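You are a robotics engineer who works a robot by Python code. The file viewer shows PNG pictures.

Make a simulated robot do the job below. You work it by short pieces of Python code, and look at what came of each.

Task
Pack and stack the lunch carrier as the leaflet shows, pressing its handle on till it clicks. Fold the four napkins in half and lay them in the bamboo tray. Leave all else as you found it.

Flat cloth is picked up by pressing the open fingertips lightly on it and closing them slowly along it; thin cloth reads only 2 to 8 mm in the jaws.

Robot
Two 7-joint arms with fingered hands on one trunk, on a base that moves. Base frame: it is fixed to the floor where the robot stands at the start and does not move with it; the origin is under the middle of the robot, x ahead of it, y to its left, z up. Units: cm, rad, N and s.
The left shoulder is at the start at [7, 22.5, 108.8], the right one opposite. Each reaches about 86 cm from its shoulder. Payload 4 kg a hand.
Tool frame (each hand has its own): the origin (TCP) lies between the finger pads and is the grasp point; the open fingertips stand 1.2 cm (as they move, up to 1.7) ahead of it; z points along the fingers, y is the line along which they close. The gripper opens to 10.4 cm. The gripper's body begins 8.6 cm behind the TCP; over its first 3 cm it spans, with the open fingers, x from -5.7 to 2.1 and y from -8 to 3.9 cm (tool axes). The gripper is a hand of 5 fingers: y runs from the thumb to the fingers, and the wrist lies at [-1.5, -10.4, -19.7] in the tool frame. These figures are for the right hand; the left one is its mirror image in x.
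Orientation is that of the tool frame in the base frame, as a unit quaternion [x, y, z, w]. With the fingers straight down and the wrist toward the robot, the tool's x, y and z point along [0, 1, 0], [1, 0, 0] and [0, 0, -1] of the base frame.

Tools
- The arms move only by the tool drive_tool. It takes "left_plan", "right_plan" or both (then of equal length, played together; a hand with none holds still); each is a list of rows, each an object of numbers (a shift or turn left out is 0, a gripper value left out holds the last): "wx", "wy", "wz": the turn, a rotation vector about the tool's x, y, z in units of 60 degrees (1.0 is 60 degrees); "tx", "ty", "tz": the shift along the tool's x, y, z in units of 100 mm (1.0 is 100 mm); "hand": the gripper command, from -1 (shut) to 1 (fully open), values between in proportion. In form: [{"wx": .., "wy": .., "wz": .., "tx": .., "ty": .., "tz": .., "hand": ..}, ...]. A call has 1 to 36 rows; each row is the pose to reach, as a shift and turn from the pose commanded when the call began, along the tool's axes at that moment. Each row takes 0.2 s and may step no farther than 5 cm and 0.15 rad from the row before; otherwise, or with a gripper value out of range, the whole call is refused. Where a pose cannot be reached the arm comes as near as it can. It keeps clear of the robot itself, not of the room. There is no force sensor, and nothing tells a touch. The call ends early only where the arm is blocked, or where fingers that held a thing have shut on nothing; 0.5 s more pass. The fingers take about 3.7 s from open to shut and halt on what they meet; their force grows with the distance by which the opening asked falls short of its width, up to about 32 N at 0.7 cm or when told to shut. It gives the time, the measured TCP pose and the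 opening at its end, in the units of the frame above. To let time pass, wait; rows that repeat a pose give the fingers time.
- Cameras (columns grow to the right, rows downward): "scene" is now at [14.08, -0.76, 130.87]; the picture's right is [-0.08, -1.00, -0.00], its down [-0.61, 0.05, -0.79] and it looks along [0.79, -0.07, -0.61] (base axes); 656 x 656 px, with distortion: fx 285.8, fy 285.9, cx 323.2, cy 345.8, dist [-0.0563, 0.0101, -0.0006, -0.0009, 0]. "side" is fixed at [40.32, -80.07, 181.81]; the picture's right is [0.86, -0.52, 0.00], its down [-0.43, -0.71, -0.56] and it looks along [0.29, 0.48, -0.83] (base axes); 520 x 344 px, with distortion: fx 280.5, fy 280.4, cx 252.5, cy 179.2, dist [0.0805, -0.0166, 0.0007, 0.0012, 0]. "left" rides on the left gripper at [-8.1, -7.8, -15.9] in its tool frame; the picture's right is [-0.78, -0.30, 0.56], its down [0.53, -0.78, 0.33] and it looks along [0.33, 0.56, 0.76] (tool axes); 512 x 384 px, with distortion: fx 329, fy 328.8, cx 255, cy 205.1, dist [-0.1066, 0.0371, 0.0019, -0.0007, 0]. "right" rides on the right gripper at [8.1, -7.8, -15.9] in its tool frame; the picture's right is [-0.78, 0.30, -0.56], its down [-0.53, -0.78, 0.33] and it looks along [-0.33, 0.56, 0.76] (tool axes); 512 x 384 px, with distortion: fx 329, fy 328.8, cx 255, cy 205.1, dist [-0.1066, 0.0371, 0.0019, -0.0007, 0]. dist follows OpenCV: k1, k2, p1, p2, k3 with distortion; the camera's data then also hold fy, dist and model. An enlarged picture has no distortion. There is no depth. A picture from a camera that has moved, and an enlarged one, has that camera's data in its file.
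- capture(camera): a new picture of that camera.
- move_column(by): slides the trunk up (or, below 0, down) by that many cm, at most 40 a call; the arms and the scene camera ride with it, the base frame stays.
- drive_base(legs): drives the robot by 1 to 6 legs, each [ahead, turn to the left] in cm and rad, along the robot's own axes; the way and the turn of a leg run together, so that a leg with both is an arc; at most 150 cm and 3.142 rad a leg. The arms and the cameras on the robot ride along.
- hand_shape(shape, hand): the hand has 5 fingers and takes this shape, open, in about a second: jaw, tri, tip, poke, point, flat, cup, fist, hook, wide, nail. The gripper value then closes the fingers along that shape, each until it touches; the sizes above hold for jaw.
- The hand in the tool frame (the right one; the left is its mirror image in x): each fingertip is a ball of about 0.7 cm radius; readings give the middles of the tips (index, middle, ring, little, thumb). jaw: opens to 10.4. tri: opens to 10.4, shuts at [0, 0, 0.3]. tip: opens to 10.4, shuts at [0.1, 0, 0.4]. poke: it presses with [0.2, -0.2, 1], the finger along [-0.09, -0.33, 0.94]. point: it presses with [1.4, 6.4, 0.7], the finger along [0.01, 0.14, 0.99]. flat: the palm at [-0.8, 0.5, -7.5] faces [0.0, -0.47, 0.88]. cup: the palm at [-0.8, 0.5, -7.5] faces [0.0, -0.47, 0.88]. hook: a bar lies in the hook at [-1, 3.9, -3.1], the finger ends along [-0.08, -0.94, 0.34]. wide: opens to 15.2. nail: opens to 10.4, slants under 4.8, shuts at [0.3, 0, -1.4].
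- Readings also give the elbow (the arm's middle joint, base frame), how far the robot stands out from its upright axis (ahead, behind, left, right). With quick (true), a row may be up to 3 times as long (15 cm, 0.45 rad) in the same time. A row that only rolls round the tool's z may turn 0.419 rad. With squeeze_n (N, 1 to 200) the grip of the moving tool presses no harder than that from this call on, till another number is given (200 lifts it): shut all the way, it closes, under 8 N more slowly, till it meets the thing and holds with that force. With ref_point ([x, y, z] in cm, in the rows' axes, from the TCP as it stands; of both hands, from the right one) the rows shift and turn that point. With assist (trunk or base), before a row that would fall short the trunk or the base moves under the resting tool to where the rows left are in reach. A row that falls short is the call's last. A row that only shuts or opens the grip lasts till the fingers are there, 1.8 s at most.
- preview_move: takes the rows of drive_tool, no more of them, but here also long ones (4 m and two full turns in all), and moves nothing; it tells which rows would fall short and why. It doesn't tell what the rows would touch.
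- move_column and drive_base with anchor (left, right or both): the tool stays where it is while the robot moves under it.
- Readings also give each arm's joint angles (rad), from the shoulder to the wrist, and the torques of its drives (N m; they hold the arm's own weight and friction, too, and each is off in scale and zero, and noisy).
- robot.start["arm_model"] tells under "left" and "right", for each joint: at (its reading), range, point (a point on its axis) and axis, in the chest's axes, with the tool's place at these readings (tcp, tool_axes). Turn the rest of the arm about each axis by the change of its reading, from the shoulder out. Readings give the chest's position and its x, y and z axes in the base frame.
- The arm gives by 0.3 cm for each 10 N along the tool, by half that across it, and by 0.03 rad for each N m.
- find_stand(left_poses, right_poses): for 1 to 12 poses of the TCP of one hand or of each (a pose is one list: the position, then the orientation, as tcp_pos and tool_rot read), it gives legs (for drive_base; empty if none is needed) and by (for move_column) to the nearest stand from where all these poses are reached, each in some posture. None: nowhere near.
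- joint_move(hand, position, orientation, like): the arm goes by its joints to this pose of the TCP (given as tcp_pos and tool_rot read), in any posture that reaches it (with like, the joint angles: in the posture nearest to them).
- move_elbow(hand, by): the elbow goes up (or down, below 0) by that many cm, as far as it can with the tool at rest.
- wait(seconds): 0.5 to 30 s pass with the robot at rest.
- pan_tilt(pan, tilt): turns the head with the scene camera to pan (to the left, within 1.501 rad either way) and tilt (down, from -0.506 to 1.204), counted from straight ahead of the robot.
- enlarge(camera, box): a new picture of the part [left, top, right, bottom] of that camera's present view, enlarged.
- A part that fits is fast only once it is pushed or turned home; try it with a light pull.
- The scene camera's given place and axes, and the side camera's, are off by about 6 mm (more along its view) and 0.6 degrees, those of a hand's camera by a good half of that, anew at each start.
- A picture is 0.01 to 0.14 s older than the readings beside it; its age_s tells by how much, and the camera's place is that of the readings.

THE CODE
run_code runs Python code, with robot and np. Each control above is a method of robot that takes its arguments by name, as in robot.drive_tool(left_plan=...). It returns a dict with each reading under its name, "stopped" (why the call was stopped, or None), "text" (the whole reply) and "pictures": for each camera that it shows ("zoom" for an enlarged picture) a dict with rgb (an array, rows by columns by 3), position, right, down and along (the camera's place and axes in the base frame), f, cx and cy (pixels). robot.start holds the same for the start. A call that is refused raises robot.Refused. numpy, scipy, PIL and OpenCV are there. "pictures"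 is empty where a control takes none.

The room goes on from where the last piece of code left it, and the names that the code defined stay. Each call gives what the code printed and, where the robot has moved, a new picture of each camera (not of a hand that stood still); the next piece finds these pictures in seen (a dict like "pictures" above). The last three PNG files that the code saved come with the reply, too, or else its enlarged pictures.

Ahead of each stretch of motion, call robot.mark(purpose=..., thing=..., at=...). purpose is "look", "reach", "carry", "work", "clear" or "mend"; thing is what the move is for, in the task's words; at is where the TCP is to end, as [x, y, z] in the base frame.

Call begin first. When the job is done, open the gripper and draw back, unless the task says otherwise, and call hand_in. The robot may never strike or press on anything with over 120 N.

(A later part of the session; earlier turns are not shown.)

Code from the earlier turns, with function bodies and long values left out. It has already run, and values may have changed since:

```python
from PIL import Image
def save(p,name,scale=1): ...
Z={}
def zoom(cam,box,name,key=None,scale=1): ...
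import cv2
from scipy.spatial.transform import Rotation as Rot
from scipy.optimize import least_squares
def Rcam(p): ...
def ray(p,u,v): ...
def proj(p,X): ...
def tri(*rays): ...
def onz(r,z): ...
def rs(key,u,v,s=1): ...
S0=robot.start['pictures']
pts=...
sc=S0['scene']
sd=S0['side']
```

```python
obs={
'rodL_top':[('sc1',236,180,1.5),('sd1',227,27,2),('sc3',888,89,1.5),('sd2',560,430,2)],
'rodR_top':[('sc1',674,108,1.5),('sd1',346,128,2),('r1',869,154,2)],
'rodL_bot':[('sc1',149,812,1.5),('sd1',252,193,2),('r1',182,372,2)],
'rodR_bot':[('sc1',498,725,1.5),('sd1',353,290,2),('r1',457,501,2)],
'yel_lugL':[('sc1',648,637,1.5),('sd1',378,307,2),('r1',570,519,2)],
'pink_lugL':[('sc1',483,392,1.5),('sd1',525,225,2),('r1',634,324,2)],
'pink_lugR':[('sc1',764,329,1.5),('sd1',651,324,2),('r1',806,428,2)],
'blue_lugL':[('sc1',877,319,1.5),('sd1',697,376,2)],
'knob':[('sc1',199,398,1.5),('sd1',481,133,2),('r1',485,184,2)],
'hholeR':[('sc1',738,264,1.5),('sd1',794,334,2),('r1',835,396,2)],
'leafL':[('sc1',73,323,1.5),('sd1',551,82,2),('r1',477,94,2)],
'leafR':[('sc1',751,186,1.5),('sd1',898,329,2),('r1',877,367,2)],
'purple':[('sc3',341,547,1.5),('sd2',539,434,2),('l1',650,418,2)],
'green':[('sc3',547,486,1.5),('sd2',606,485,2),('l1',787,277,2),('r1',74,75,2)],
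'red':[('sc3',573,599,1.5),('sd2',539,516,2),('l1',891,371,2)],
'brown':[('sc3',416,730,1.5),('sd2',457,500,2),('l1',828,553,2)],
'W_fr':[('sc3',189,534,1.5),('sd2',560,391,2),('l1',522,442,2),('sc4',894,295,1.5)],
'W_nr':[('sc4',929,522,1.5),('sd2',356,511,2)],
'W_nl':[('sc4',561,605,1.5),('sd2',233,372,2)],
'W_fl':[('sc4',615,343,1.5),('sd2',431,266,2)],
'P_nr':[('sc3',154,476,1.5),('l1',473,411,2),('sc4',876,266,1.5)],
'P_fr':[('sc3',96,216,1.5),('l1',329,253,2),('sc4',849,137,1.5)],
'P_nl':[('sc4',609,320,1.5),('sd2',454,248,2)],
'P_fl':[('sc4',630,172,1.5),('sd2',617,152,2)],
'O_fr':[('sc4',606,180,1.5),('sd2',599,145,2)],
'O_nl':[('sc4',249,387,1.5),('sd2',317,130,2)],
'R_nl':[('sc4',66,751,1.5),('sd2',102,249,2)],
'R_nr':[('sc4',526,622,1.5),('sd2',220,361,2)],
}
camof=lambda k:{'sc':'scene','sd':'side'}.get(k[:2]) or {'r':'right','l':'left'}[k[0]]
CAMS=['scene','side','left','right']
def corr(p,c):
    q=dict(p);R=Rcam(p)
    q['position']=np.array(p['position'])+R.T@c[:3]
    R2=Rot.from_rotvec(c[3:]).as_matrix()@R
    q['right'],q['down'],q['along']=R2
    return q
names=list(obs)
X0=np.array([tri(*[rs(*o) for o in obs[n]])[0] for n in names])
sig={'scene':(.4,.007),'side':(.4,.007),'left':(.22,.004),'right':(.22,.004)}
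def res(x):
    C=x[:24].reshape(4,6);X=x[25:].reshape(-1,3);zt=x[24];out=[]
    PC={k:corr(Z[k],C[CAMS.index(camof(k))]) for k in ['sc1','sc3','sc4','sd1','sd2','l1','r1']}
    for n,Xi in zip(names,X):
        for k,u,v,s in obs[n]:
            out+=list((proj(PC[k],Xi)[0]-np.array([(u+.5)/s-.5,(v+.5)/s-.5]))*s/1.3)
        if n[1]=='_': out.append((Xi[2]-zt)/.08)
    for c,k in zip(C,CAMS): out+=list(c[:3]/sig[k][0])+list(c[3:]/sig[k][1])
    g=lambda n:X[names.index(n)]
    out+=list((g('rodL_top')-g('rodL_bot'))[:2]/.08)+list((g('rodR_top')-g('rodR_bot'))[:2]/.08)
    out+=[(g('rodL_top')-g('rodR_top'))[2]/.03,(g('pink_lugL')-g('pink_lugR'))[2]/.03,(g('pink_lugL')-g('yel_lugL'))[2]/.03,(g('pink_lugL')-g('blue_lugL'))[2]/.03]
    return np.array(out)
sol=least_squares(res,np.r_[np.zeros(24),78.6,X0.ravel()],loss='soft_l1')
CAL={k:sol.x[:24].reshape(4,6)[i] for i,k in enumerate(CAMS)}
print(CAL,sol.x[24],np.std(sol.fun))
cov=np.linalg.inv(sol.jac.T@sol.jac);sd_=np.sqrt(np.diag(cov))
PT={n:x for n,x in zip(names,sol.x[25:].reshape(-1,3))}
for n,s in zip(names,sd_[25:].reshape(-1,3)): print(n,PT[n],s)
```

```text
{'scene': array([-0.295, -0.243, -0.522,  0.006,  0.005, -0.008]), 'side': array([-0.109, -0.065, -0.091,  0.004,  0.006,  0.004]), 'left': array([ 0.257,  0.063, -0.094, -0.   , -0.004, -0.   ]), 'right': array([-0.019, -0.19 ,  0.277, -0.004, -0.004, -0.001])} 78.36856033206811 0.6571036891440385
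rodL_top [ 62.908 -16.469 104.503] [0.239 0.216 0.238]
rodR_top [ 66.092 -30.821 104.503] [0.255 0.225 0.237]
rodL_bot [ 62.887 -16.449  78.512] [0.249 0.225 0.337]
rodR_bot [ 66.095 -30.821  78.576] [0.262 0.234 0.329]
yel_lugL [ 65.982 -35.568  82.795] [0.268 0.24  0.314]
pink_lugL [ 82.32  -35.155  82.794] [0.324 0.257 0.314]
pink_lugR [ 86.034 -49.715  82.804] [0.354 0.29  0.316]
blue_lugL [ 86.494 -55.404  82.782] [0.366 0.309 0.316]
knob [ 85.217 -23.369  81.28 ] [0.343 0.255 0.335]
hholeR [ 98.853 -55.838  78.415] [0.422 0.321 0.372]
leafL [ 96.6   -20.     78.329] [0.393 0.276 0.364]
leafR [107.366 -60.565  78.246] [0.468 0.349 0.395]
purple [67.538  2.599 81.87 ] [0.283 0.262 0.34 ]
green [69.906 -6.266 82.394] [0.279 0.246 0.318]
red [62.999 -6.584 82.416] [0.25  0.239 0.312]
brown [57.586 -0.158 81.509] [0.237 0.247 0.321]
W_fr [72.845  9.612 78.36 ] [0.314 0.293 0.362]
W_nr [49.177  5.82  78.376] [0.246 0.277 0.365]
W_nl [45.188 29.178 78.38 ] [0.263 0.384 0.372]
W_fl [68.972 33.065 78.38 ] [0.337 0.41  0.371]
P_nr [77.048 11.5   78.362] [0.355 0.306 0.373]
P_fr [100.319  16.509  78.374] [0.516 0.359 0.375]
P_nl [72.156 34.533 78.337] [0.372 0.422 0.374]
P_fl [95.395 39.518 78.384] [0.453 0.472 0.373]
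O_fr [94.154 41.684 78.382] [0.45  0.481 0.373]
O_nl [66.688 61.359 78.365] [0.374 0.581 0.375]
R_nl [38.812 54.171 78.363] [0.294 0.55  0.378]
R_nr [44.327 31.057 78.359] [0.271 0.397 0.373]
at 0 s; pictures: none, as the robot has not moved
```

```python
AM=robot.start['arm_model']
def fk(side,q,full=False):
    m=AM[side];T=np.eye(4);P=[]
    for a,p,q0,qi in zip(m['axis'],m['point'],m['at'],q):
        a=np.array(a)/np.linalg.norm(a);p=np.array(p)
        P.append(T[:3,:3]@p+T[:3,3])
        R=Rot.from_rotvec(a*(qi-q0)).as_matrix();S=np.eye(4);S[:3,:3]=R;S[:3,3]=p-R@p;T=T@S
    R0=np.array(m['tool_axes']).T
    pos=T[:3,:3]@np.array(m['tcp'])+T[:3,3];R=T[:3,:3]@R0
    return (pos,R,np.array(P)) if full else (pos,R)
def ik(side,pos,R,q0=None,w=0.02):
    m=AM[side];rg=np.array(m['range']);q0=np.array(m['at'] if q0 is None else q0);mid=rg.mean(1);hw=(rg[:,1]-rg[:,0])/2
    def f(q):
        p,Rr=fk(side,q)
        return np.r_[(p-pos),30*Rot.from_matrix(Rr@R.T).as_rotvec(),w*((q-mid)/hw)**3*3,w*(q-q0)*.3]
    s=least_squares(f,np.clip(q0,rg[:,0]+.02,rg[:,1]-.02),bounds=(rg[:,0]+.01,rg[:,1]-.01))
    return s.x,np.linalg.norm(s.fun[:6]),np.min(np.minimum(s.x-rg[:,0],rg[:,1]-s.x))
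def Rz(a): return Rot.from_rotvec([0,0,a]).as_matrix()
RD=np.array([[0,1,0],[1,0,0],[0,0,-1.]]).T
def Rdown(yaw,pitch=0,roll=0):
    # yaw about vertical; pitch>0 leans the fingers ahead (toward tool +y); roll about tool y
    return Rz(yaw)@RD@Rot.from_rotvec([-pitch,0,0]).as_matrix()@Rot.from_rotvec([0,roll,0]).as_matrix()
TH=0.217;C0=(PT['rodL_top']+PT['rodR_top'])/2;C0[2]=0
def T2B(u,v,z): return C0+Rz(TH)@np.array([u,v,z])
def B2T(X): return (np.array(X)-C0)@Rz(TH)
Zc=lambda k:corr(Z[k],CAL[camof(k)])
for n,(a,b) in {'yel':((378,307),(494,425)),'pink':((525,225),(651,324)),'blue':((697,376),(819,515)),'teal':((548,485),(684,624))}.items():
    A=onz(rs(Zc('sd1'),*a,2),82.8);B=onz(rs(Zc('sd1'),*b,2),82.8);d=A-B
    print(n,(A+B)/2,B2T((A+B)/2),np.linalg.norm(d),np.arctan2(-d[0],d[1]))
A=onz(rs(Zc('sd1'),662,246,2),78.7);B=onz(rs(Zc('sd1'),794,334,2),78.7);d=A-B;print('handle',(A+B)/2,B2T((A+B)/2),np.linalg.norm(d),np.arctan2(-d[0],d[1]))
for n in PT: print(n,B2T(PT[n]))
for bu,h in [(-42,120),(-42,126),(-46,120),(-46,126)]:
    print(bu,h)
    for side,n,P in [('right','blue',(14.5,-43,81)),('right','handle',(26.5,-31.5,83)),('right','yel',(-1,-19.3,81)),('right','teal',(-1,-42,81)),('right','top',(0,0,105)),('right','bot',(0,0,81)),('right','hand',(0,0,110)),('left','food',(8,25,81)),('left','top',(0,0,104)),('left','bot',(0,0,81))]:
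        q,e,mg=ik(side,np.array(P)-np.array([bu,0,h]),RD)
        print('  ',side,n,q,round(e,2),round(mg,2),fk(side,q,True)[2][3]+[bu,0,h])
```

```text
yel [ 67.367 -42.943  82.8  ] [ -1.356 -19.463  82.8  ] 14.984214418461544 0.18402153347719413
pink [ 84.174 -42.393  82.8  ] [ 15.175 -22.544  82.8  ] 14.806896843398025 0.25999206002021047
blue [ 86.805 -62.979  82.8  ] [ 13.313 -43.213  82.8  ] 14.7620781877459 0.05217655094895255
teal [ 71.005 -64.23   82.8  ] [ -2.386 -41.033  82.8  ] 14.768270487608552 0.1827493013727501
handle [ 96.374 -49.019  78.7  ] [ 25.663 -31.641  78.7  ] 14.504603884897907 0.32646564300977926
rodL_top [ -0.01    7.351 104.503]
rodR_top [  0.01   -7.351 104.503]
rodL_bot [-0.026  7.375 78.512]
rodR_bot [ 0.012 -7.351 78.576]
yel_lugL [ -1.121 -11.962  82.795]
pink_lugL [ 14.924 -15.077  82.794]
pink_lugR [ 15.416 -30.095  82.804]
blue_lugL [ 14.64  -35.75   82.782]
knob [20.291 -4.19  81.28 ]
hholeR [ 26.616 -38.834  78.415]
leafL [32.132 -3.351 78.329]
leafR [ 33.911 -45.283  78.246]
purple [ 8.617 24.975 81.87 ]
green [ 9.02  15.808 82.394]
red [ 2.208 16.984 82.416]
brown [-1.695 24.425 81.509]
W_fr [15.309 30.68  78.36 ]
W_nr [-8.621 32.073 78.376]
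W_nl [-7.486 55.743 78.38 ]
W_fl [16.576 54.417 78.38 ]
P_nr [19.82  31.62  78.362]
P_fr [43.624 31.501 78.374]
P_nl [20.002 55.166 78.337]
P_fl [43.769 55.03  78.384]
O_fr [43.024 57.412 78.382]
O_nl [20.438 82.54  78.365]
R_nl [-8.333 81.522 78.363]
R_nr [-7.923 57.763 78.359]
-42 120
   right blue [ 0.583  1.126 -0.838  1.537  0.941 -0.758  0.434] 0.0 0.98 [-25.345 -51.639 107.767]
   right handle [ 0.934  0.709 -0.996  1.209  0.81  -0.924  0.476] 0.0 1.08 [-13.342 -42.687 105.337]
   right yel [ 0.474  0.97  -1.101  2.277  0.224 -1.32   1.249] 0.0 0.24 [-25.009 -48.691 102.505]
   right teal [ 0.286  1.578 -0.974  2.038  0.498 -0.513  1.133] 0.0 0.48 [-33.541 -55.503 118.969]
   right top [ 1.997  0.324 -1.78   2.2    1.237 -1.473  1.914] 0.0 0.31 [ -5.795 -31.128 132.835]
   right bot [ 0.87   0.37  -1.534  2.013  0.238 -1.649  1.555] 0.0 0.36 [-10.905 -32.547  99.75 ]
   right hand [ 2.116  0.345 -1.725  2.16   1.387 -1.469  1.832] 0.0 0.35 [ -7.722 -31.764 136.198]
   left food [ 0.665  1.015 -1.112  1.997  0.461 -1.084  1.086] 0.0 0.52 [-22.635  49.589 105.636]
   left top [ 1.976  0.318 -1.796  2.204  1.208 -1.471  1.93 ] 0.0 0.31 [ -5.474  30.97  132.204]
   left bot [ 0.906  0.37  -1.571  2.013  0.261 -1.641  1.59 ] 0.0 0.37 [-10.234  32.565 100.572]
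-42 126
   right blue [ 0.502  1.023 -0.817  1.403  0.883 -0.661  0.388] 0.0 1.11 [-24.931 -49.893 110.504]
   right handle [ 0.841  0.624 -0.939  1.07   0.751 -0.813  0.416] 0.0 1.03 [-13.556 -40.459 108.416]
   right yel [ 0.243  0.865 -0.962  2.128  0.085 -1.2    1.159] 0.0 0.39 [-28.459 -46.546 104.298]
   right teal [ 0.162  1.432 -0.927  1.902  0.341 -0.48   1.181] 0.0 0.61 [-32.84  -54.951 120.123]
   right top [ 1.816  0.307 -1.831  2.211  1.038 -1.512  1.971] 0.0 0.3 [ -3.809 -30.616 133.294]
   right bot [ 0.272  0.225 -1.018  1.879 -0.204 -1.495  1.036] 0.0 0.51 [-25.26  -28.182  94.938]
   right hand [ 1.97   0.32  -1.79   2.204  1.205 -1.477  1.928] 0.0 0.31 [ -5.423 -31.012 138.033]
   left food [ 0.5    0.924 -1.036  1.863  0.339 -0.99   1.054] 0.0 0.65 [-23.915  47.795 107.827]
   left top [ 1.788  0.303 -1.842  2.208  1.006 -1.515  1.979] 0.0 0.3 [ -3.587  30.529 132.408]
   left bot [ 0.291  0.235 -1.039  1.879 -0.19  -1.5    1.059] 0.0 0.51 [-24.725  28.522  95.169]
-46 120
   right blue [ 0.686  1.01  -0.85   1.372  0.974 -0.792  0.32 ] 0.0 1.14 [-26.071 -49.638 106.282]
   right handle [ 1.009  0.577 -0.974  0.956  0.848 -0.885  0.331] 0.0 0.92 [-14.249 -39.109 105.75 ]
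   right yel [ 0.591  0.931 -1.136  2.162  0.305 -1.276  1.214] 0.0 0.35 [-26.52  -47.875 102.908]
   right teal [ 0.32   1.46  -0.883  1.934  0.686 -0.586  0.898] 0.0 0.58 [-36.183 -55.12  115.493]
   right top [ 1.932  0.35  -1.761  2.085  1.194 -1.46   1.782] 0.0 0.43 [ -9.244 -31.935 130.845]
   right bot [ 0.92   0.364 -1.509  1.906  0.296 -1.559  1.507] 0.0 0.45 [-13.844 -32.378 100.996]
   right hand [ 2.052  0.359 -1.722  2.047  1.336 -1.458  1.714] 0.0 0.47 [-10.865 -32.217 134.359]
   left food [ 0.741  0.942 -1.123  1.858  0.521 -1.059  1.01 ] 0.0 0.65 [-24.289  48.129 105.18 ]
   left top [ 1.911  0.346 -1.774  2.089  1.167 -1.457  1.796] 0.0 0.42 [ -8.988  31.845 130.216]
   left bot [ 0.946  0.365 -1.537  1.906  0.312 -1.552  1.531] 0.0 0.45 [-13.402  32.412 101.6  ]
-46 126
   right blue [ 0.605  0.908 -0.811  1.231  0.934 -0.692  0.249] 0.0 1.2 [-25.68  -47.61  109.152]
   right handle [ 0.947  0.488 -0.938  0.781  0.83  -0.753  0.248] 0.0 0.75 [-14.047 -36.543 109.517]
   right yel [ 0.364  0.83  -0.995  2.02   0.167 -1.17   1.125] 0.0 0.49 [-29.621 -45.718 104.44 ]
   right teal [ 0.233  1.328 -0.872  1.801  0.552 -0.529  0.92 ] 0.0 0.71 [-35.586 -54.15  117.122]
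   right top [ 1.754  0.343 -1.789  2.096  1.005 -1.487  1.827] 0.0 0.42 [ -7.728 -31.728 131.362]
   right bot [ 0.517  0.287 -1.184  1.774 -0.013 -1.461  1.202] 0.0 0.55 [-22.465 -30.051  98.408]
   right hand [ 1.905  0.348 -1.768  2.089  1.164 -1.463  1.793] 0.0 0.42 [ -8.945 -31.884 136.032]
   left food [ 0.587  0.855 -1.048  1.727  0.408 -0.963  0.975] 0.0 0.79 [-25.454  46.26  107.431]
   left top [ 1.728  0.34  -1.798  2.093  0.976 -1.487  1.833] 0.0 0.42 [ -7.575  31.674 130.533]
   left bot [ 0.556  0.301 -1.231  1.774  0.014 -1.461  1.245] 0.0 0.55 [-21.514  30.481  99.116]
at 0 s; pictures: none, as the robot has not moved
```

```python
def sim_legs(p,legs):
    x,y,h=p
    for s,a in legs:
        if abs(a)<1e-6: x+=s*np.cos(h);y+=s*np.sin(h)
        else: r=s/a;x+=r*(np.sin(h+a)-np.sin(h));y+=-r*(np.cos(h+a)-np.cos(h))
        h+=a
    return np.array([x,y,h])
goal=np.r_[T2B(-45,0,0)[:2],TH]
mk=lambda x:[[6,x[0]],[x[1],0],[6,x[2]]]
s=least_squares(lambda x:sim_legs((0,0,0),mk(x))-goal,[-1,30,1.2]);legs=[[float(a),float(b)] for a,b in mk(s.x)];print(goal,legs)
ST={}
def upd(r,show=True):
    ST.update({k:v for k,v in r.items() if k not in('pictures','text')})
    if r.get('stopped'): print('STOPPED:',r['stopped'])
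    return r
upd(robot.start)
robot.mark(purpose='reach',thing='blue tin of the lunch carrier',at=[float(x) for x in T2B(-2,-28.5,115)])
r=upd(robot.move_column(by=15))
r=upd(robot.drive_base(legs=legs));print(r['text'])
r=upd(robot.pan_tilt(pan=-0.15,tilt=0.95));print(r['text'])
```

```text
[ 20.556 -33.334   0.217] [[6.0, -1.1912200388751393], [29.694592698996587, 0.0], [6.0, 1.4082200388751394]]
t: 11.1
left_tcp_pos: [73.74, -10.49, 115.72]
left_tool_rot: [0.627, 0.779, 0.0, 0.0]
left_opening: 10.37
left_shape: jaw
left_fingertips: [[-0.58, 5.8, 0.26], [1.13, 5.9, 0.37], [2.81, 6.03, 0.04], [4.29, 5.63, -1.88], [-0.03, -5.9, 0.13]]
left_joint angles: [1.56, 0.597, -1.182, 1.831, 1.052, -1.684, 1.098]
left_joint torques: [18.81, 3.64, 8.61, 1.08, -1.25, 0.67, 0.2]
left_elbow: [46.8, 12.5, 124.0]
right_tcp_pos: [68.56, -52.35, 115.04]
right_tool_rot: [0.629, 0.778, -0.001, -0.001]
right_opening: 10.37
right_shape: jaw
right_fingertips: [[0.56, 5.8, 0.27], [-1.08, 5.88, 0.39], [-2.83, 5.89, 0.02], [-4.31, 5.76, -1.88], [0.04, -5.91, 0.27]]
right_joint angles: [1.155, 1.257, -0.648, 2.339, 1.295, -1.679, 0.927]
right_joint torques: [8.59, 4.22, 4.83, -0.99, -0.51, 0.41, -0.07]
right_elbow: [49.6, -82.1, 120.5]
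trunk travel left (down, up): [-73.1, 20.9]
robot x, y, heading: [20.65, -33.4, 0.208]
stands out: [64.0, 27.0, 47.0, 61.0]
chest position: [20.67, -33.54, 123.56]
chest axes: [[0.9773, 0.2119, -0.0002], [-0.2119, 0.9773, -0.0002], [0.0002, 0.0003, 1.0]]
head pan, tilt: [-0.084, 0.661]
t: 12.3
left_tcp_pos: [73.74, -10.54, 115.72]
left_tool_rot: [0.628, 0.778, 0.0, 0.0]
left_opening: 10.37
left_shape: jaw
left_fingertips: [[-0.58, 5.8, 0.26], [1.13, 5.9, 0.37], [2.81, 6.03, 0.04], [4.29, 5.63, -1.88], [-0.03, -5.9, 0.13]]
left_joint angles: [1.56, 0.597, -1.182, 1.831, 1.052, -1.684, 1.098]
left_joint torques: [18.81, 2.15, 8.26, 0.44, -1.24, 0.61, 0.28]
left_elbow: [46.8, 12.5, 124.0]
right_tcp_pos: [68.55, -52.4, 115.04]
right_tool_rot: [0.629, 0.778, -0.001, -0.001]
right_opening: 10.37
right_shape: jaw
right_fingertips: [[0.56, 5.8, 0.27], [-1.08, 5.88, 0.39], [-2.83, 5.89, 0.02], [-4.31, 5.76, -1.88], [0.04, -5.91, 0.27]]
right_joint angles: [1.155, 1.257, -0.648, 2.337, 1.295, -1.679, 0.927]
right_joint torques: [8.78, 3.71, 4.77, -0.9, -0.5, 0.41, -0.08]
right_elbow: [49.6, -82.1, 120.5]
trunk travel left (down, up): [-73.1, 20.9]
robot x, y, heading: [20.65, -33.4, 0.208]
stands out: [64.0, 27.0, 47.0, 61.0]
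chest position: [20.66, -33.57, 123.56]
chest axes: [[0.9774, 0.2113, -0.0002], [-0.2113, 0.9774, 0.0], [0.0002, 0.0, 1.0]]
head pan, tilt: [-0.15, 0.949]
at 12 s; pictures: scene, right, left, side
```

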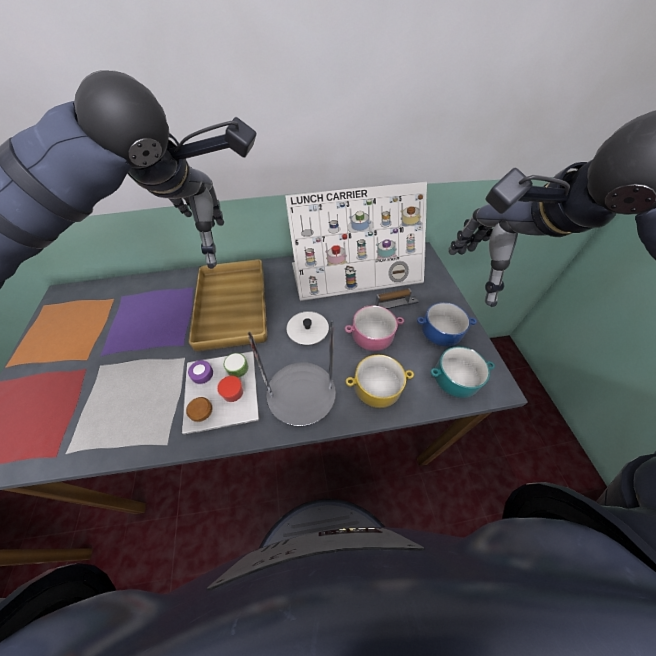

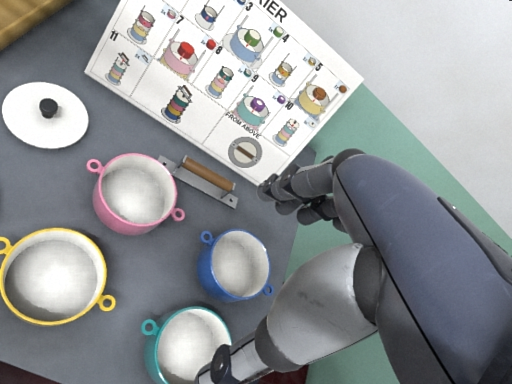

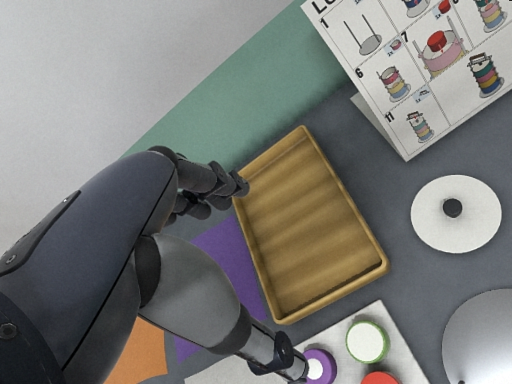

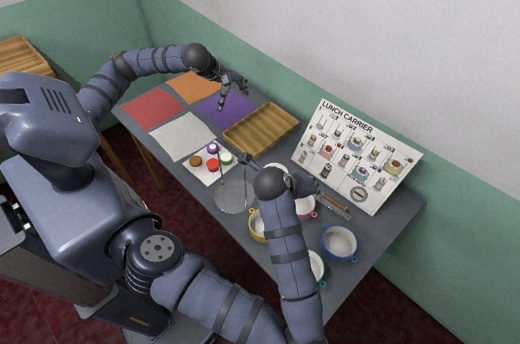

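```python
from PIL import ImageDraw
SZ={'scene':(656,656),'side':(520,344),'left':(512,384),'right':(512,384)}
def cc(p): return corr(p,CAL[p['cam']])
def cap(cam):
    p=robot.capture(camera=cam)['pictures'][cam];p['cam']=cam;return p
def zoom_at(cam,X,mag=6,full=None):
    full=full or cap(cam)
    u,v=proj(cc(full),X)[0];W,H=SZ[cam];w,h=W/mag,H/mag
    if not(0<u<W and 0<v<H): return None
    l=np.clip(u-w/2,0,W-w);t=np.clip(v-h/2,0,H-h)
    p=robot.enlarge(camera=cam,box=[int(l),int(t),int(l+w),int(t+h)])['pictures']['zoom'];p['cam']=cam
    return p
def circ(c,r,n=72,R=np.eye(3),a0=0,a1=2*np.pi):
    a=np.linspace(a0,a1,n,endpoint=False);return np.array(c)+(np.c_[np.cos(a),np.sin(a),0*a]*r)@R.T
def tile(p,X,half=50,s=2,label='',curves=()):
    q=cc(p);u,v=proj(q,X)[0];u0,v0=int(round(u))-half,int(round(v))-half
    im=Image.fromarray(p['rgb']).crop((u0,v0,u0+2*half,v0+2*half)).resize((2*half*s,2*half*s),Image.BICUBIC)
    d=ImageDraw.Draw(im);f=lambda a:((a[0]-u0+.5)*s-.5,(a[1]-v0+.5)*s-.5)
    x,y=f((u,v))
    for a,b in((3,9),(-3,-9)): d.line([x+a,y,x+b,y],fill=(0,255,0));d.line([x,y+a,x,y+b],fill=(0,255,0))
    for c in curves:
        for a in proj(q,c): x,y=f(a);d.point((x,y),fill=(255,0,0));d.point((x+1,y),fill=(255,0,0))
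    d.text((2,2),label,fill=(255,255,0));d.rectangle([0,0,im.width-1,im.height-1],outline=(0,0,0))
    return im,(u0,v0,s)
def montage(ims,name,cols=5):
    w,h=ims[0].size;M=Image.new('RGB',(w*min(cols,len(ims)),h*((len(ims)+cols-1)//cols)))
    for i,im in enumerate(ims): M.paste(im,((i%cols)*w,(i//cols)*h))
    M.save(name)
for k in Z:
    if k[:2] in('sc','sd') or k in('r1','l1'): Z[k]['cam']=camof(k)
for n,(a,b) in {'yel':((378,307),(494,425)),'pink':((525,225),(651,324)),'blue':((697,376),(819,515)),'teal':((548,485),(684,624))}.items():
    PT.setdefault(n+'_lugL',onz(rs(Zc('sd1'),*a,2),82.8));PT.setdefault(n+'_lugR',onz(rs(Zc('sd1'),*b,2),82.8))
PT['hholeL']=onz(rs(Zc('sd1'),662,246,2),78.6)
def picks(lst,name,cols=5,half=50,s=2):
    out=[];ims=[];F={}
    for cam,n in lst:
        if cam not in F: F[cam]=cap(cam)
        p=zoom_at(cam,PT[n],full=F[cam])
        if p is None: print('out of view',cam,n);continue
        im,o=tile(p,PT[n],half,s,f'{len(out)} {cam} {n}');out.append((n,p,o));ims.append(im)
    montage(ims,name,cols);return out
L=['yel_lugL','yel_lugR','pink_lugL','pink_lugR','blue_lugL','blue_lugR','teal_lugL','teal_lugR','hholeL','hholeR','rodL_top','rodR_top','rodL_bot','rodR_bot','leafL','leafR','knob','purple','W_fr','W_nr','P_nr','P_fr','W_nl','O_fr','R_nr']
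A1=picks([('scene',n) for n in L],'a.png')
A2=picks([('right',n) for n in ['yel_lugR','pink_lugL','pink_lugR','blue_lugL','blue_lugR','teal_lugL','hholeL','hholeR','leafL','leafR','knob']]+[('left',n) for n in ['leafL','knob','P_nr','rodL_bot']]+[('side',n) for n in ['rodL_top','rodR_top','blue_lugL','blue_lugR','hholeR','leafL','leafR','W_nr','W_nl','O_fr']],'b.png')
```

```text
out of view left rodL_bot
at 12 s; pictures: a.png, b.png
```

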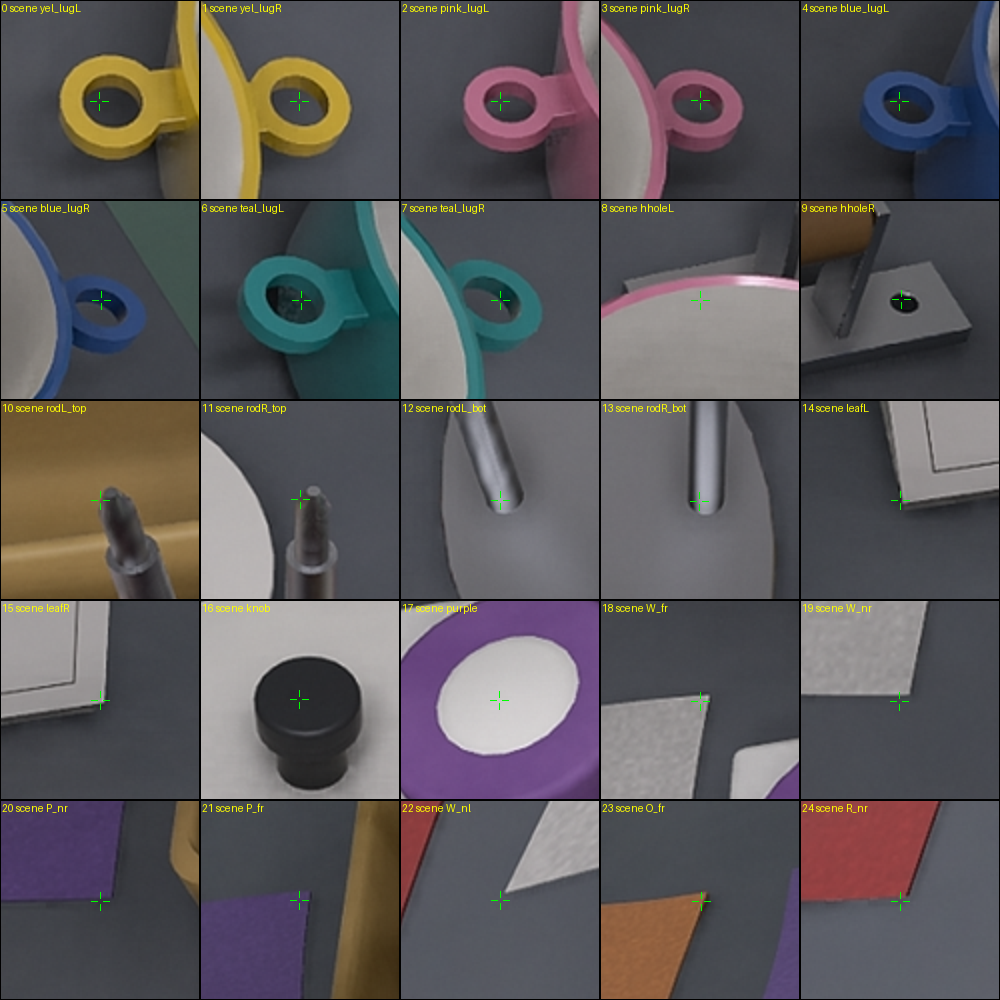

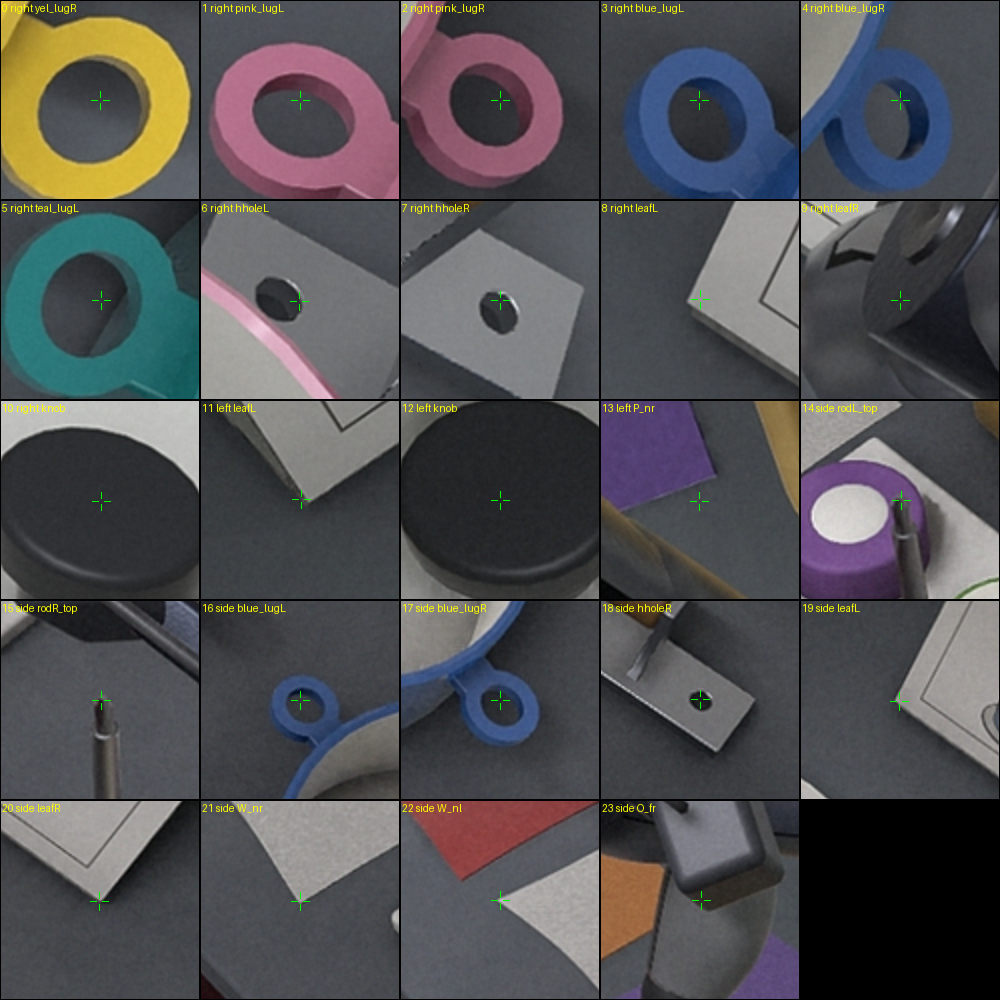

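```python
OB=[]  # (point name, picture, u, v, sigma px, view id)
for n in obs:
    for k,u,v,s in obs[n]: OB.append((n,Z[k],(u+.5)/s-.5,(v+.5)/s-.5,1.5/s,camof(k)+'0'))
def addp(A,xy,vid,cols=5,w=200,sg=1.0):
    for i,((n,p,(u0,v0,s)),a) in enumerate(zip(A,xy)):
        if a is None: continue
        x=a[0]-(i%cols)*w;y=a[1]-(i//cols)*w
        OB.append((n,p,(x+.5)/s-.5+u0,(y+.5)/s-.5+v0,sg*(2 if n.startswith(('knob','rod')) else 1),p['cam']+('0' if p['cam']=='side' else vid)))
addp(A1,[(112,101),(300,102),(510,102),(698,103),(908,104),(101,307),(293,298),(497,300),None,(904,302),(111,491),(313,491),(505,499),(706,500),(902,503),(104,701),(308,699),(508,695),(709,695),(910,694),(111,898),(310,892),(504,892),(707,892),(907,896)],'1')
addp(A2,[(94,109),(304,115),(491,106),(707,118),(896,118),(91,305),(279,299),(499,312),(687,301),None,(100,502),(309,501),(503,488),(715,474),(898,499),(102,697),(305,705),(502,706),(700,700),(896,701),(101,901),(301,902),(499,900)],'1')
for n,a in {'yel_lugR':(494,425),'teal_lugL':(548,485),'teal_lugR':(684,624),'hholeL':(662,246)}.items(): OB.append((n,Z['sd1'],(a[0]+.5)/2-.5,(a[1]+.5)/2-.5,.75,'side0'))
from scipy.sparse import lil_matrix
def bundle(extra=None,show=True):
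    global CAL,ZT,VW
    names=sorted({o[0] for o in OB});views=sorted({o[5] for o in OB});ni={n:i for i,n in enumerate(names)};vi={v:i for i,v in enumerate(views)}
    N=len(OB);R0=np.array([Rcam(o[1]) for o in OB]);P0=np.array([o[1]['position'] for o in OB],float)
    dn=np.array([ray(o[1],o[2],o[3])[1] for o in OB]);dc=np.einsum('nij,nj->ni',R0,dn);xy=dc[:,:2]/dc[:,2:]
    w=np.array([o[1]['f']/o[4] for o in OB]);ci=np.array([CAMS.index(o[1]['cam']) for o in OB]);pi=np.array([ni[o[0]] for o in OB]);wi=np.array([vi[o[5]] for o in OB])
    nv=len(views);sc_=np.array([[sig[k][0]]*3+[sig[k][1]]*3 for k in CAMS])
    sv=np.array([[1e-3]*3+[1e-5]*3 if v.startswith('side') else [.05]*3+[.001]*3 for v in views])
    def res(x):
        C=x[:24].reshape(4,6);zt=x[24];V=x[25:25+6*nv].reshape(nv,6);X=x[25+6*nv:].reshape(-1,3)
        c=C[ci]+V[wi];Xc=np.einsum('nij,nj->ni',R0,X[pi]-P0)-c[:,:3];Xc=Rot.from_rotvec(c[:,3:]).apply(Xc)
        out=[((Xc[:,:2]/Xc[:,2:]-xy)*w[:,None]).ravel(),(C/sc_).ravel(),(V/sv).ravel()]
        g=lambda n:X[ni[n]]
        out.append([(X[i,2]-zt)/.06 for n,i in ni.items() if n[1]=='_'])
        out.append((g('rodL_top')-g('rodL_bot'))[:2]/.04);out.append((g('rodR_top')-g('rodR_bot'))[:2]/.04)
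        out.append([(g('rodL_top')-g('rodR_top'))[2]/.03,(g('hholeL')-g('hholeR'))[2]/.03]+[(X[i,2]-g('pink_lugL')[2])/.02 for n,i in ni.items() if '_lug' in n])
        d=np.linalg.norm(g('rodL_top')-g('rodR_top'))
        out.append([(np.linalg.norm(g(t+'L')-g(t+'R'))-d)/.03 for t in('yel_lug','pink_lug','blue_lug','teal_lug','hhole')])
        return np.concatenate(out)
    x0=np.r_[np.array([CAL[k] for k in CAMS]).ravel(),78.3,np.zeros(6*nv),np.array([PT[n] for n in names]).ravel()]
    s=least_squares(res,x0,loss='soft_l1',x_scale='jac')
    CAL={k:s.x[:24].reshape(4,6)[i] for i,k in enumerate(CAMS)};ZT=s.x[24];VW={v:s.x[25+6*i:31+6*i] for v,i in vi.items()}
    sd=np.sqrt(np.diag(np.linalg.inv(s.jac.T@s.jac)))
    for n,i in ni.items(): PT[n]=s.x[25+6*nv:].reshape(-1,3)[i]
    print('ZT',ZT,sd[24],'rms',np.std(s.fun[:2*N]));print(CAL)
    r=np.linalg.norm(s.fun[:2*N].reshape(-1,2),axis=1)
    print('worst',[(OB[i][0],OB[i][5],round(r[i],1)) for i in np.argsort(-r)[:6]])
    if show:
        for n,i in ni.items(): print(n,PT[n],sd[25+6*nv:].reshape(-1,3)[i])
bundle()
print(np.linalg.norm(PT['rodL_top']-PT['rodR_top']))
mid=lambda t:(PT[t+'L']+PT[t+'R'])/2
def yawof(a,b): d=a-b;return float(np.arctan2(-d[0],d[1]))
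ims=[]
for cam,t in [('scene','blue'),('right','pink'),('scene','yel'),('right','blue')]:
    c=mid(t+'_lug');p=zoom_at(cam,c,mag=5 if cam=='scene' else 3)
    im,_=tile(p,c,250,1,cam+t,[circ([c[0],c[1],ZT+5.2],6.0,120),circ([c[0],c[1],ZT],6.0,120)]);ims.append(im)
montage(ims,'a.png',2)
```

```text
ZT 77.95638946207876 0.2389247535253103 rms 0.6557946279086908
{'scene': array([-0.451, -0.14 , -0.614,  0.005,  0.002, -0.008]), 'side': array([-0.043,  0.233,  0.052,  0.002,  0.005,  0.003]), 'left': array([ 0.107, -0.019, -0.175, -0.   , -0.005, -0.002]), 'right': array([-0.027, -0.185,  0.435, -0.003, -0.006, -0.001])}
worst [('pink_lugR', 'scene0', np.float64(3.4)), ('yel_lugL', 'right0', np.float64(3.2)), ('rodL_top', 'side0', np.float64(3.1)), ('pink_lugL', 'right0', np.float64(2.8)), ('R_nr', 'side0', np.float64(2.1)), ('leafR', 'side0', np.float64(1.9))]
O_fr [94.871 42.019 77.97 ] [0.252 0.258 0.247]
O_nl [67.094 61.758 77.955] [0.261 0.295 0.247]
P_fl [95.893 39.735 77.968] [0.315 0.277 0.247]
P_fr [101.105  16.58   77.948] [0.246 0.221 0.246]
P_nl [72.542 34.75  77.945] [0.262 0.247 0.246]
P_nr [77.493 11.541 77.931] [0.193 0.197 0.239]
R_nl [39.03  54.585 77.949] [0.225 0.28  0.247]
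R_nr [44.52 31.3  77.95] [0.199 0.223 0.244]
W_fl [69.352 33.297 77.965] [0.247 0.243 0.246]
W_fr [73.245  9.68  77.963] [0.195 0.195 0.242]
W_nl [45.43  29.484 77.966] [0.197 0.221 0.244]
W_nr [49.412  5.885 77.964] [0.185 0.197 0.242]
blue_lugL [ 86.602 -55.747  82.635] [0.201 0.224 0.246]
blue_lugR [ 87.18  -70.575  82.635] [0.215 0.243 0.245]
brown [57.737 -0.162 81.254] [0.186 0.191 0.254]
green [70.145 -6.34  82.152] [0.205 0.193 0.255]
hholeL [ 94.164 -41.972  78.403] [0.209 0.22  0.276]
hholeR [ 98.85  -56.039  78.404] [0.22  0.234 0.274]
knob [ 85.413 -23.484  81.141] [0.186 0.203 0.252]
leafL [ 96.552 -20.101  78.352] [0.198 0.21  0.262]
leafR [107.369 -60.777  78.309] [0.244 0.249 0.29 ]
pink_lugL [ 82.445 -35.402  82.638] [0.185 0.205 0.245]
pink_lugR [ 86.119 -49.78   82.646] [0.196 0.217 0.246]
purple [67.816  2.603 81.572] [0.187 0.191 0.247]
red [63.158 -6.642 82.207] [0.19  0.195 0.251]
rodL_bot [ 63.027 -16.521  78.297] [0.175 0.192 0.245]
rodL_top [ 63.036 -16.514 104.406] [0.172 0.189 0.21 ]
rodR_bot [ 66.256 -30.992  78.35 ] [0.177 0.198 0.248]
rodR_top [ 66.265 -30.994 104.405] [0.174 0.195 0.211]
teal_lugL [ 69.767 -56.997  82.636] [0.195 0.219 0.246]
teal_lugR [ 72.423 -71.606  82.642] [0.212 0.239 0.245]
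yel_lugL [ 66.078 -35.818  82.635] [0.182 0.2   0.244]
yel_lugR [ 68.835 -50.404  82.636] [0.19  0.211 0.246]
14.836036349498881
at 12 s; pictures: a.png
```

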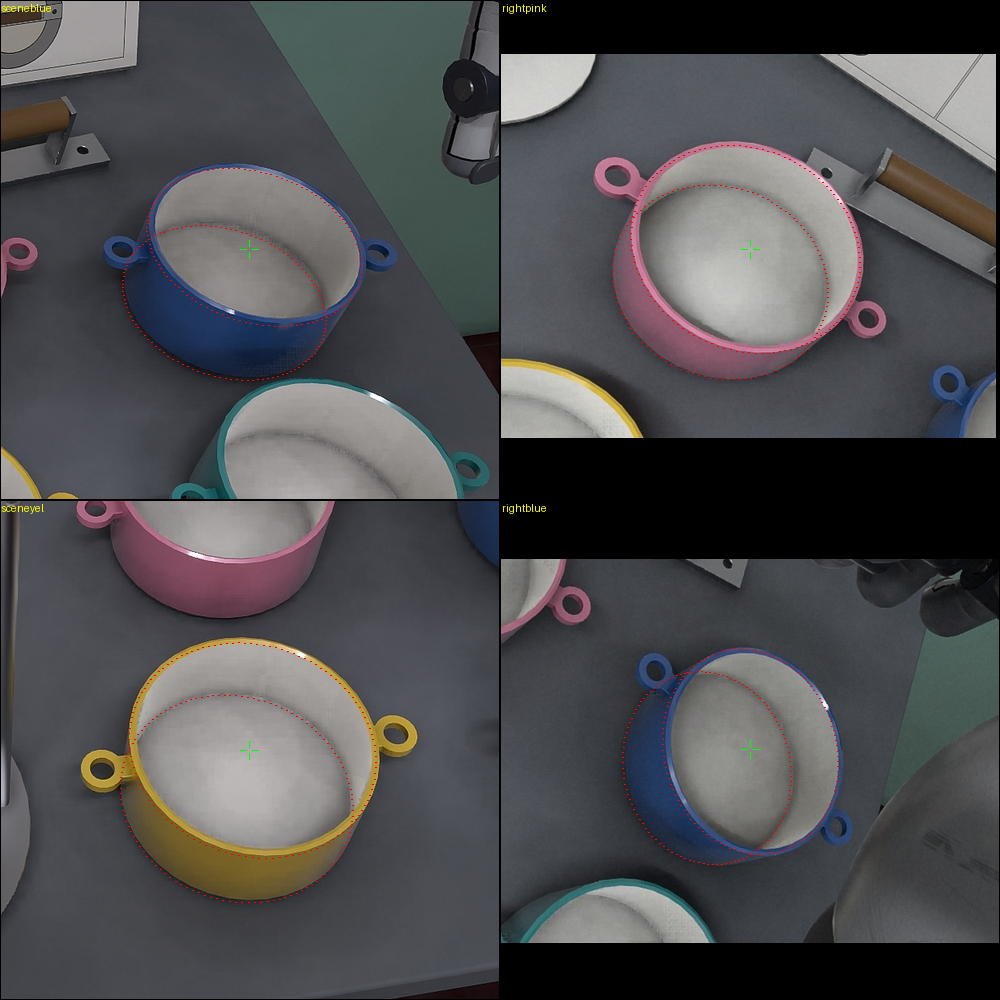

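```python
robot.mark(purpose='reach',thing='blue tin',at=[86.9,-63.2,90.0])
r=upd(robot.hand_shape(shape='wide',hand='right'))
print(r['right_fingertips'],r['right_opening'],r['right_tcp_pos'],r['right_tool_rot'])
zoom('scene',[430,160,560,320],'a.png')
zoom('right',[150,100,512,384],'b.png')
```

```text
[[0.63, 8.17, -1.4], [-1.09, 8.12, -1.19], [-2.85, 8.01, -1.48], [-4.56, 7.53, -3.5], [-0.19, -8.32, -1.42]] 14.96 [68.55, -52.4, 115.04] [0.629, 0.778, -0.001, -0.001]
at 13 s; pictures: scene, right, side, a.png, b.png
```

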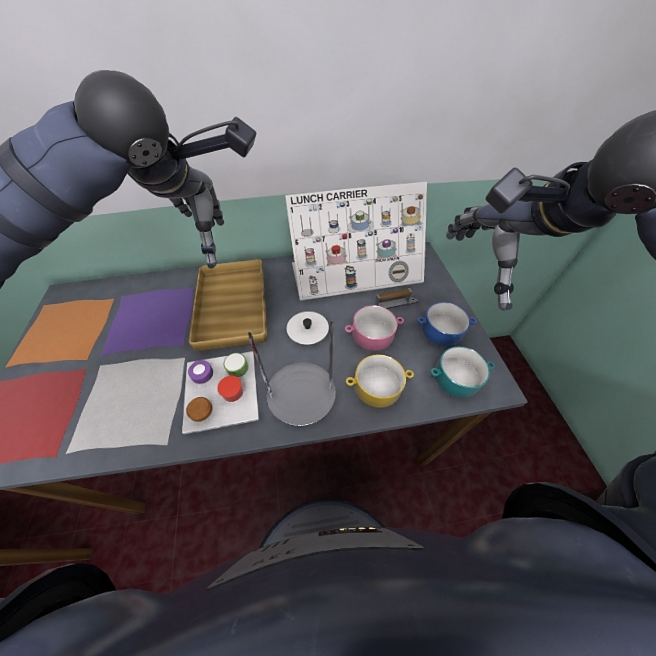

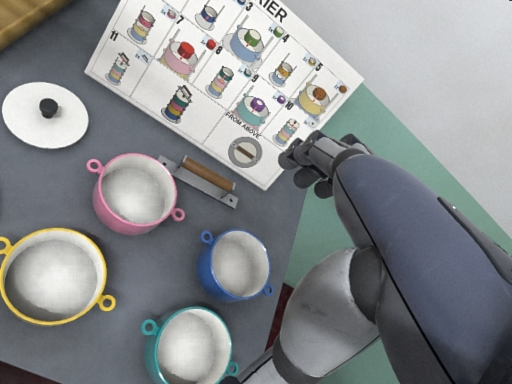

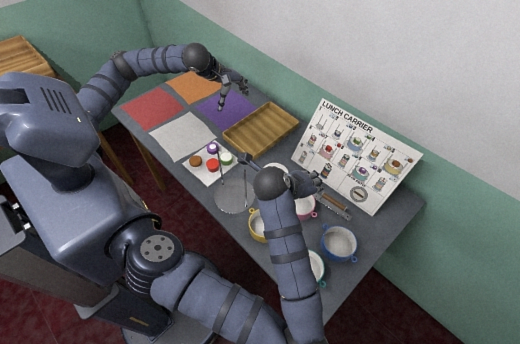

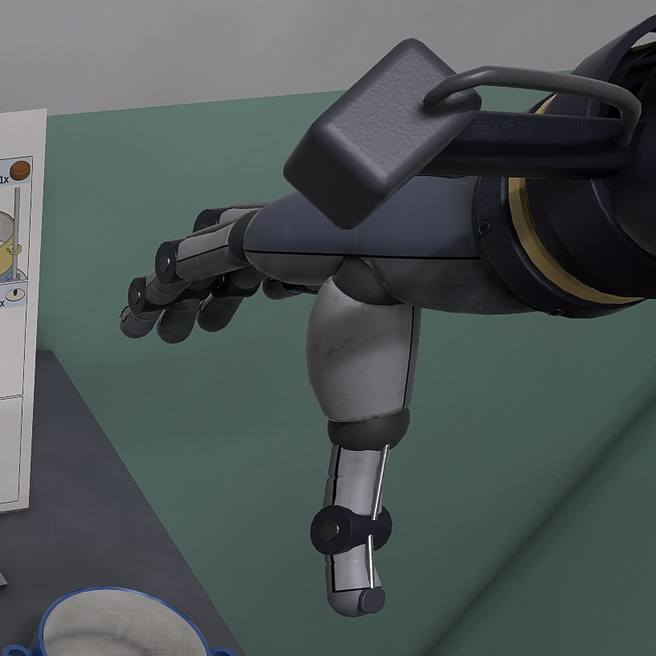

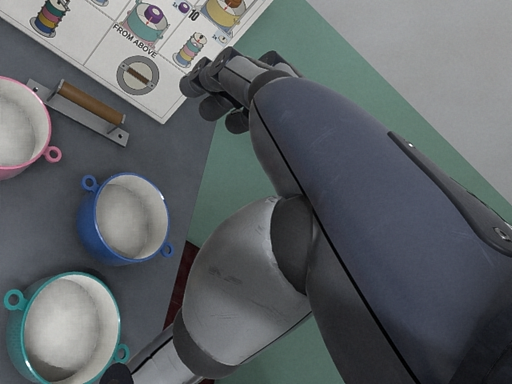

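```python
def pose(side): return np.array(ST[side+'_tcp_pos'],float),Rot.from_quat(ST[side+'_tool_rot']).as_matrix()
p=Z['a.png'];p['cam']='scene';P,R=pose('right')
def onplane_tool(r,P,R,ax,val):
    o,d=r;o=R.T@(o-P);d=R.T@d;return o+d*(val-o[ax])/d[ax]
for n,uv,x in [('tip',(133,322),.63),('dip',(136,296),1.55),('pip',(166,263),1.6),('mcp',(243,240),1.0),('thtip',(345,598),-.2),('thip',(331,530),1.0),('thmcp',(368,432),0)]:
    print(n,onplane_tool(ray(cc(p),*uv),P,R,0,x))
from scipy.ndimage import map_coordinates,gaussian_filter
def edge_pts(p,curve,center,w=8,mode='sat',thr=8,sgn=1):
    q=cc(p);uv=proj(q,curve);t=np.roll(uv,-1,0)-np.roll(uv,1,0);n=np.c_[t[:,1],-t[:,0]];n/=np.linalg.norm(n,axis=1)[:,None]
    c=proj(q,center)[0];n*=np.sign(((uv-c)*n).sum(1))[:,None]
    im=p['rgb'].astype(float)
    f={'sat':lambda:(im.max(2)-im.min(2)),'min':lambda:-im.min(2),'lum':lambda:im.mean(2)}[mode]()
    f=gaussian_filter(f,.8)*sgn;s=np.arange(-w,w+.01,.25);out=[];idx=[];H,W=f.shape
    for i,(a,b) in enumerate(zip(uv,n)):
        xy=a+s[:,None]*b
        if xy.min()<1 or xy[:,0].max()>W-2 or xy[:,1].max()>H-2: continue
        v=map_coordinates(f,[xy[:,1],xy[:,0]],order=1);g=np.gradient(v)*4;g=np.convolve(g,np.ones(5)/5,'same');k=g.argmax()
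        if g[k]<thr or k<3 or k>len(s)-4: continue
        out.append(xy[k]);idx.append(i)
    return np.array(out),np.array(idx)
def rays_of(p,uv):
    q=cc(p);return np.array(q['position']),np.array([ray(q,*a)[1] for a in uv])
def circ_res(o,D,c,r,nrm=np.array([0,0,1.])):
    t=((c-o)@nrm)/(D@nrm);X=o+D*t[:,None];return np.linalg.norm(X-c,axis=1)-r
for t in ['pink','yel','blue','teal']:
    c=mid(t+'_lug');c[2]=83.45;RR=[]
    for cam,mag in [('scene',6),('right',3)]:
        p=zoom_at(cam,c,mag=mag)
        uv,_=edge_pts(p,circ(c,5.68,120),c,w=7,thr=6);RR.append(rays_of(p,uv))
    s=least_squares(lambda x:np.concatenate([circ_res(o,D,x[:3],x[3]) for o,D in RR]),np.r_[c,5.7],loss='soft_l1',f_scale=.02)
    print(t,s.x,mid(t+'_lug'),[len(D) for o,D in RR],np.median(abs(s.fun)),yawof(PT[t+'_lugL'],PT[t+'_lugR']))
print('rods',mid('rod') if 0 else (PT['rodL_top']+PT['rodR_top'])/2,yawof(PT['rodL_top'],PT['rodR_top']))
```

```text
tip [ 0.63   8.009 -1.055]
dip [ 1.55   7.172 -2.865]
pip [ 1.6    6.066 -4.935]
mcp [ 1.     3.227 -7.383]
thtip [-0.2   -8.126 -0.747]
thip [ 1.    -7.063 -3.088]
thmcp [ 0.    -5.208 -5.497]
pink [ 84.239 -42.586  83.659   5.697] [ 84.282 -42.591  82.642] [119, 120] 0.0070452937050653475 0.25017833240819676
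yel [ 67.429 -43.121  83.657   5.695] [ 67.456 -43.111  82.636] [119, 120] 0.005261385730117141 0.18676687439830092
blue [ 86.84  -63.16   83.618   5.716] [ 86.891 -63.161  82.635] [120, 119] 0.012135235122936017 0.038924295094763625
teal [ 71.116 -64.292  83.574   5.715] [ 71.095 -64.302  82.639] [118, 96] 0.009907128994770531 0.17984579632743
rods [ 64.65  -23.754 104.406] 0.21939775656244664
at 13 s; pictures: 096_zoom.png, 098_zoom.png, 100_zoom.png
```

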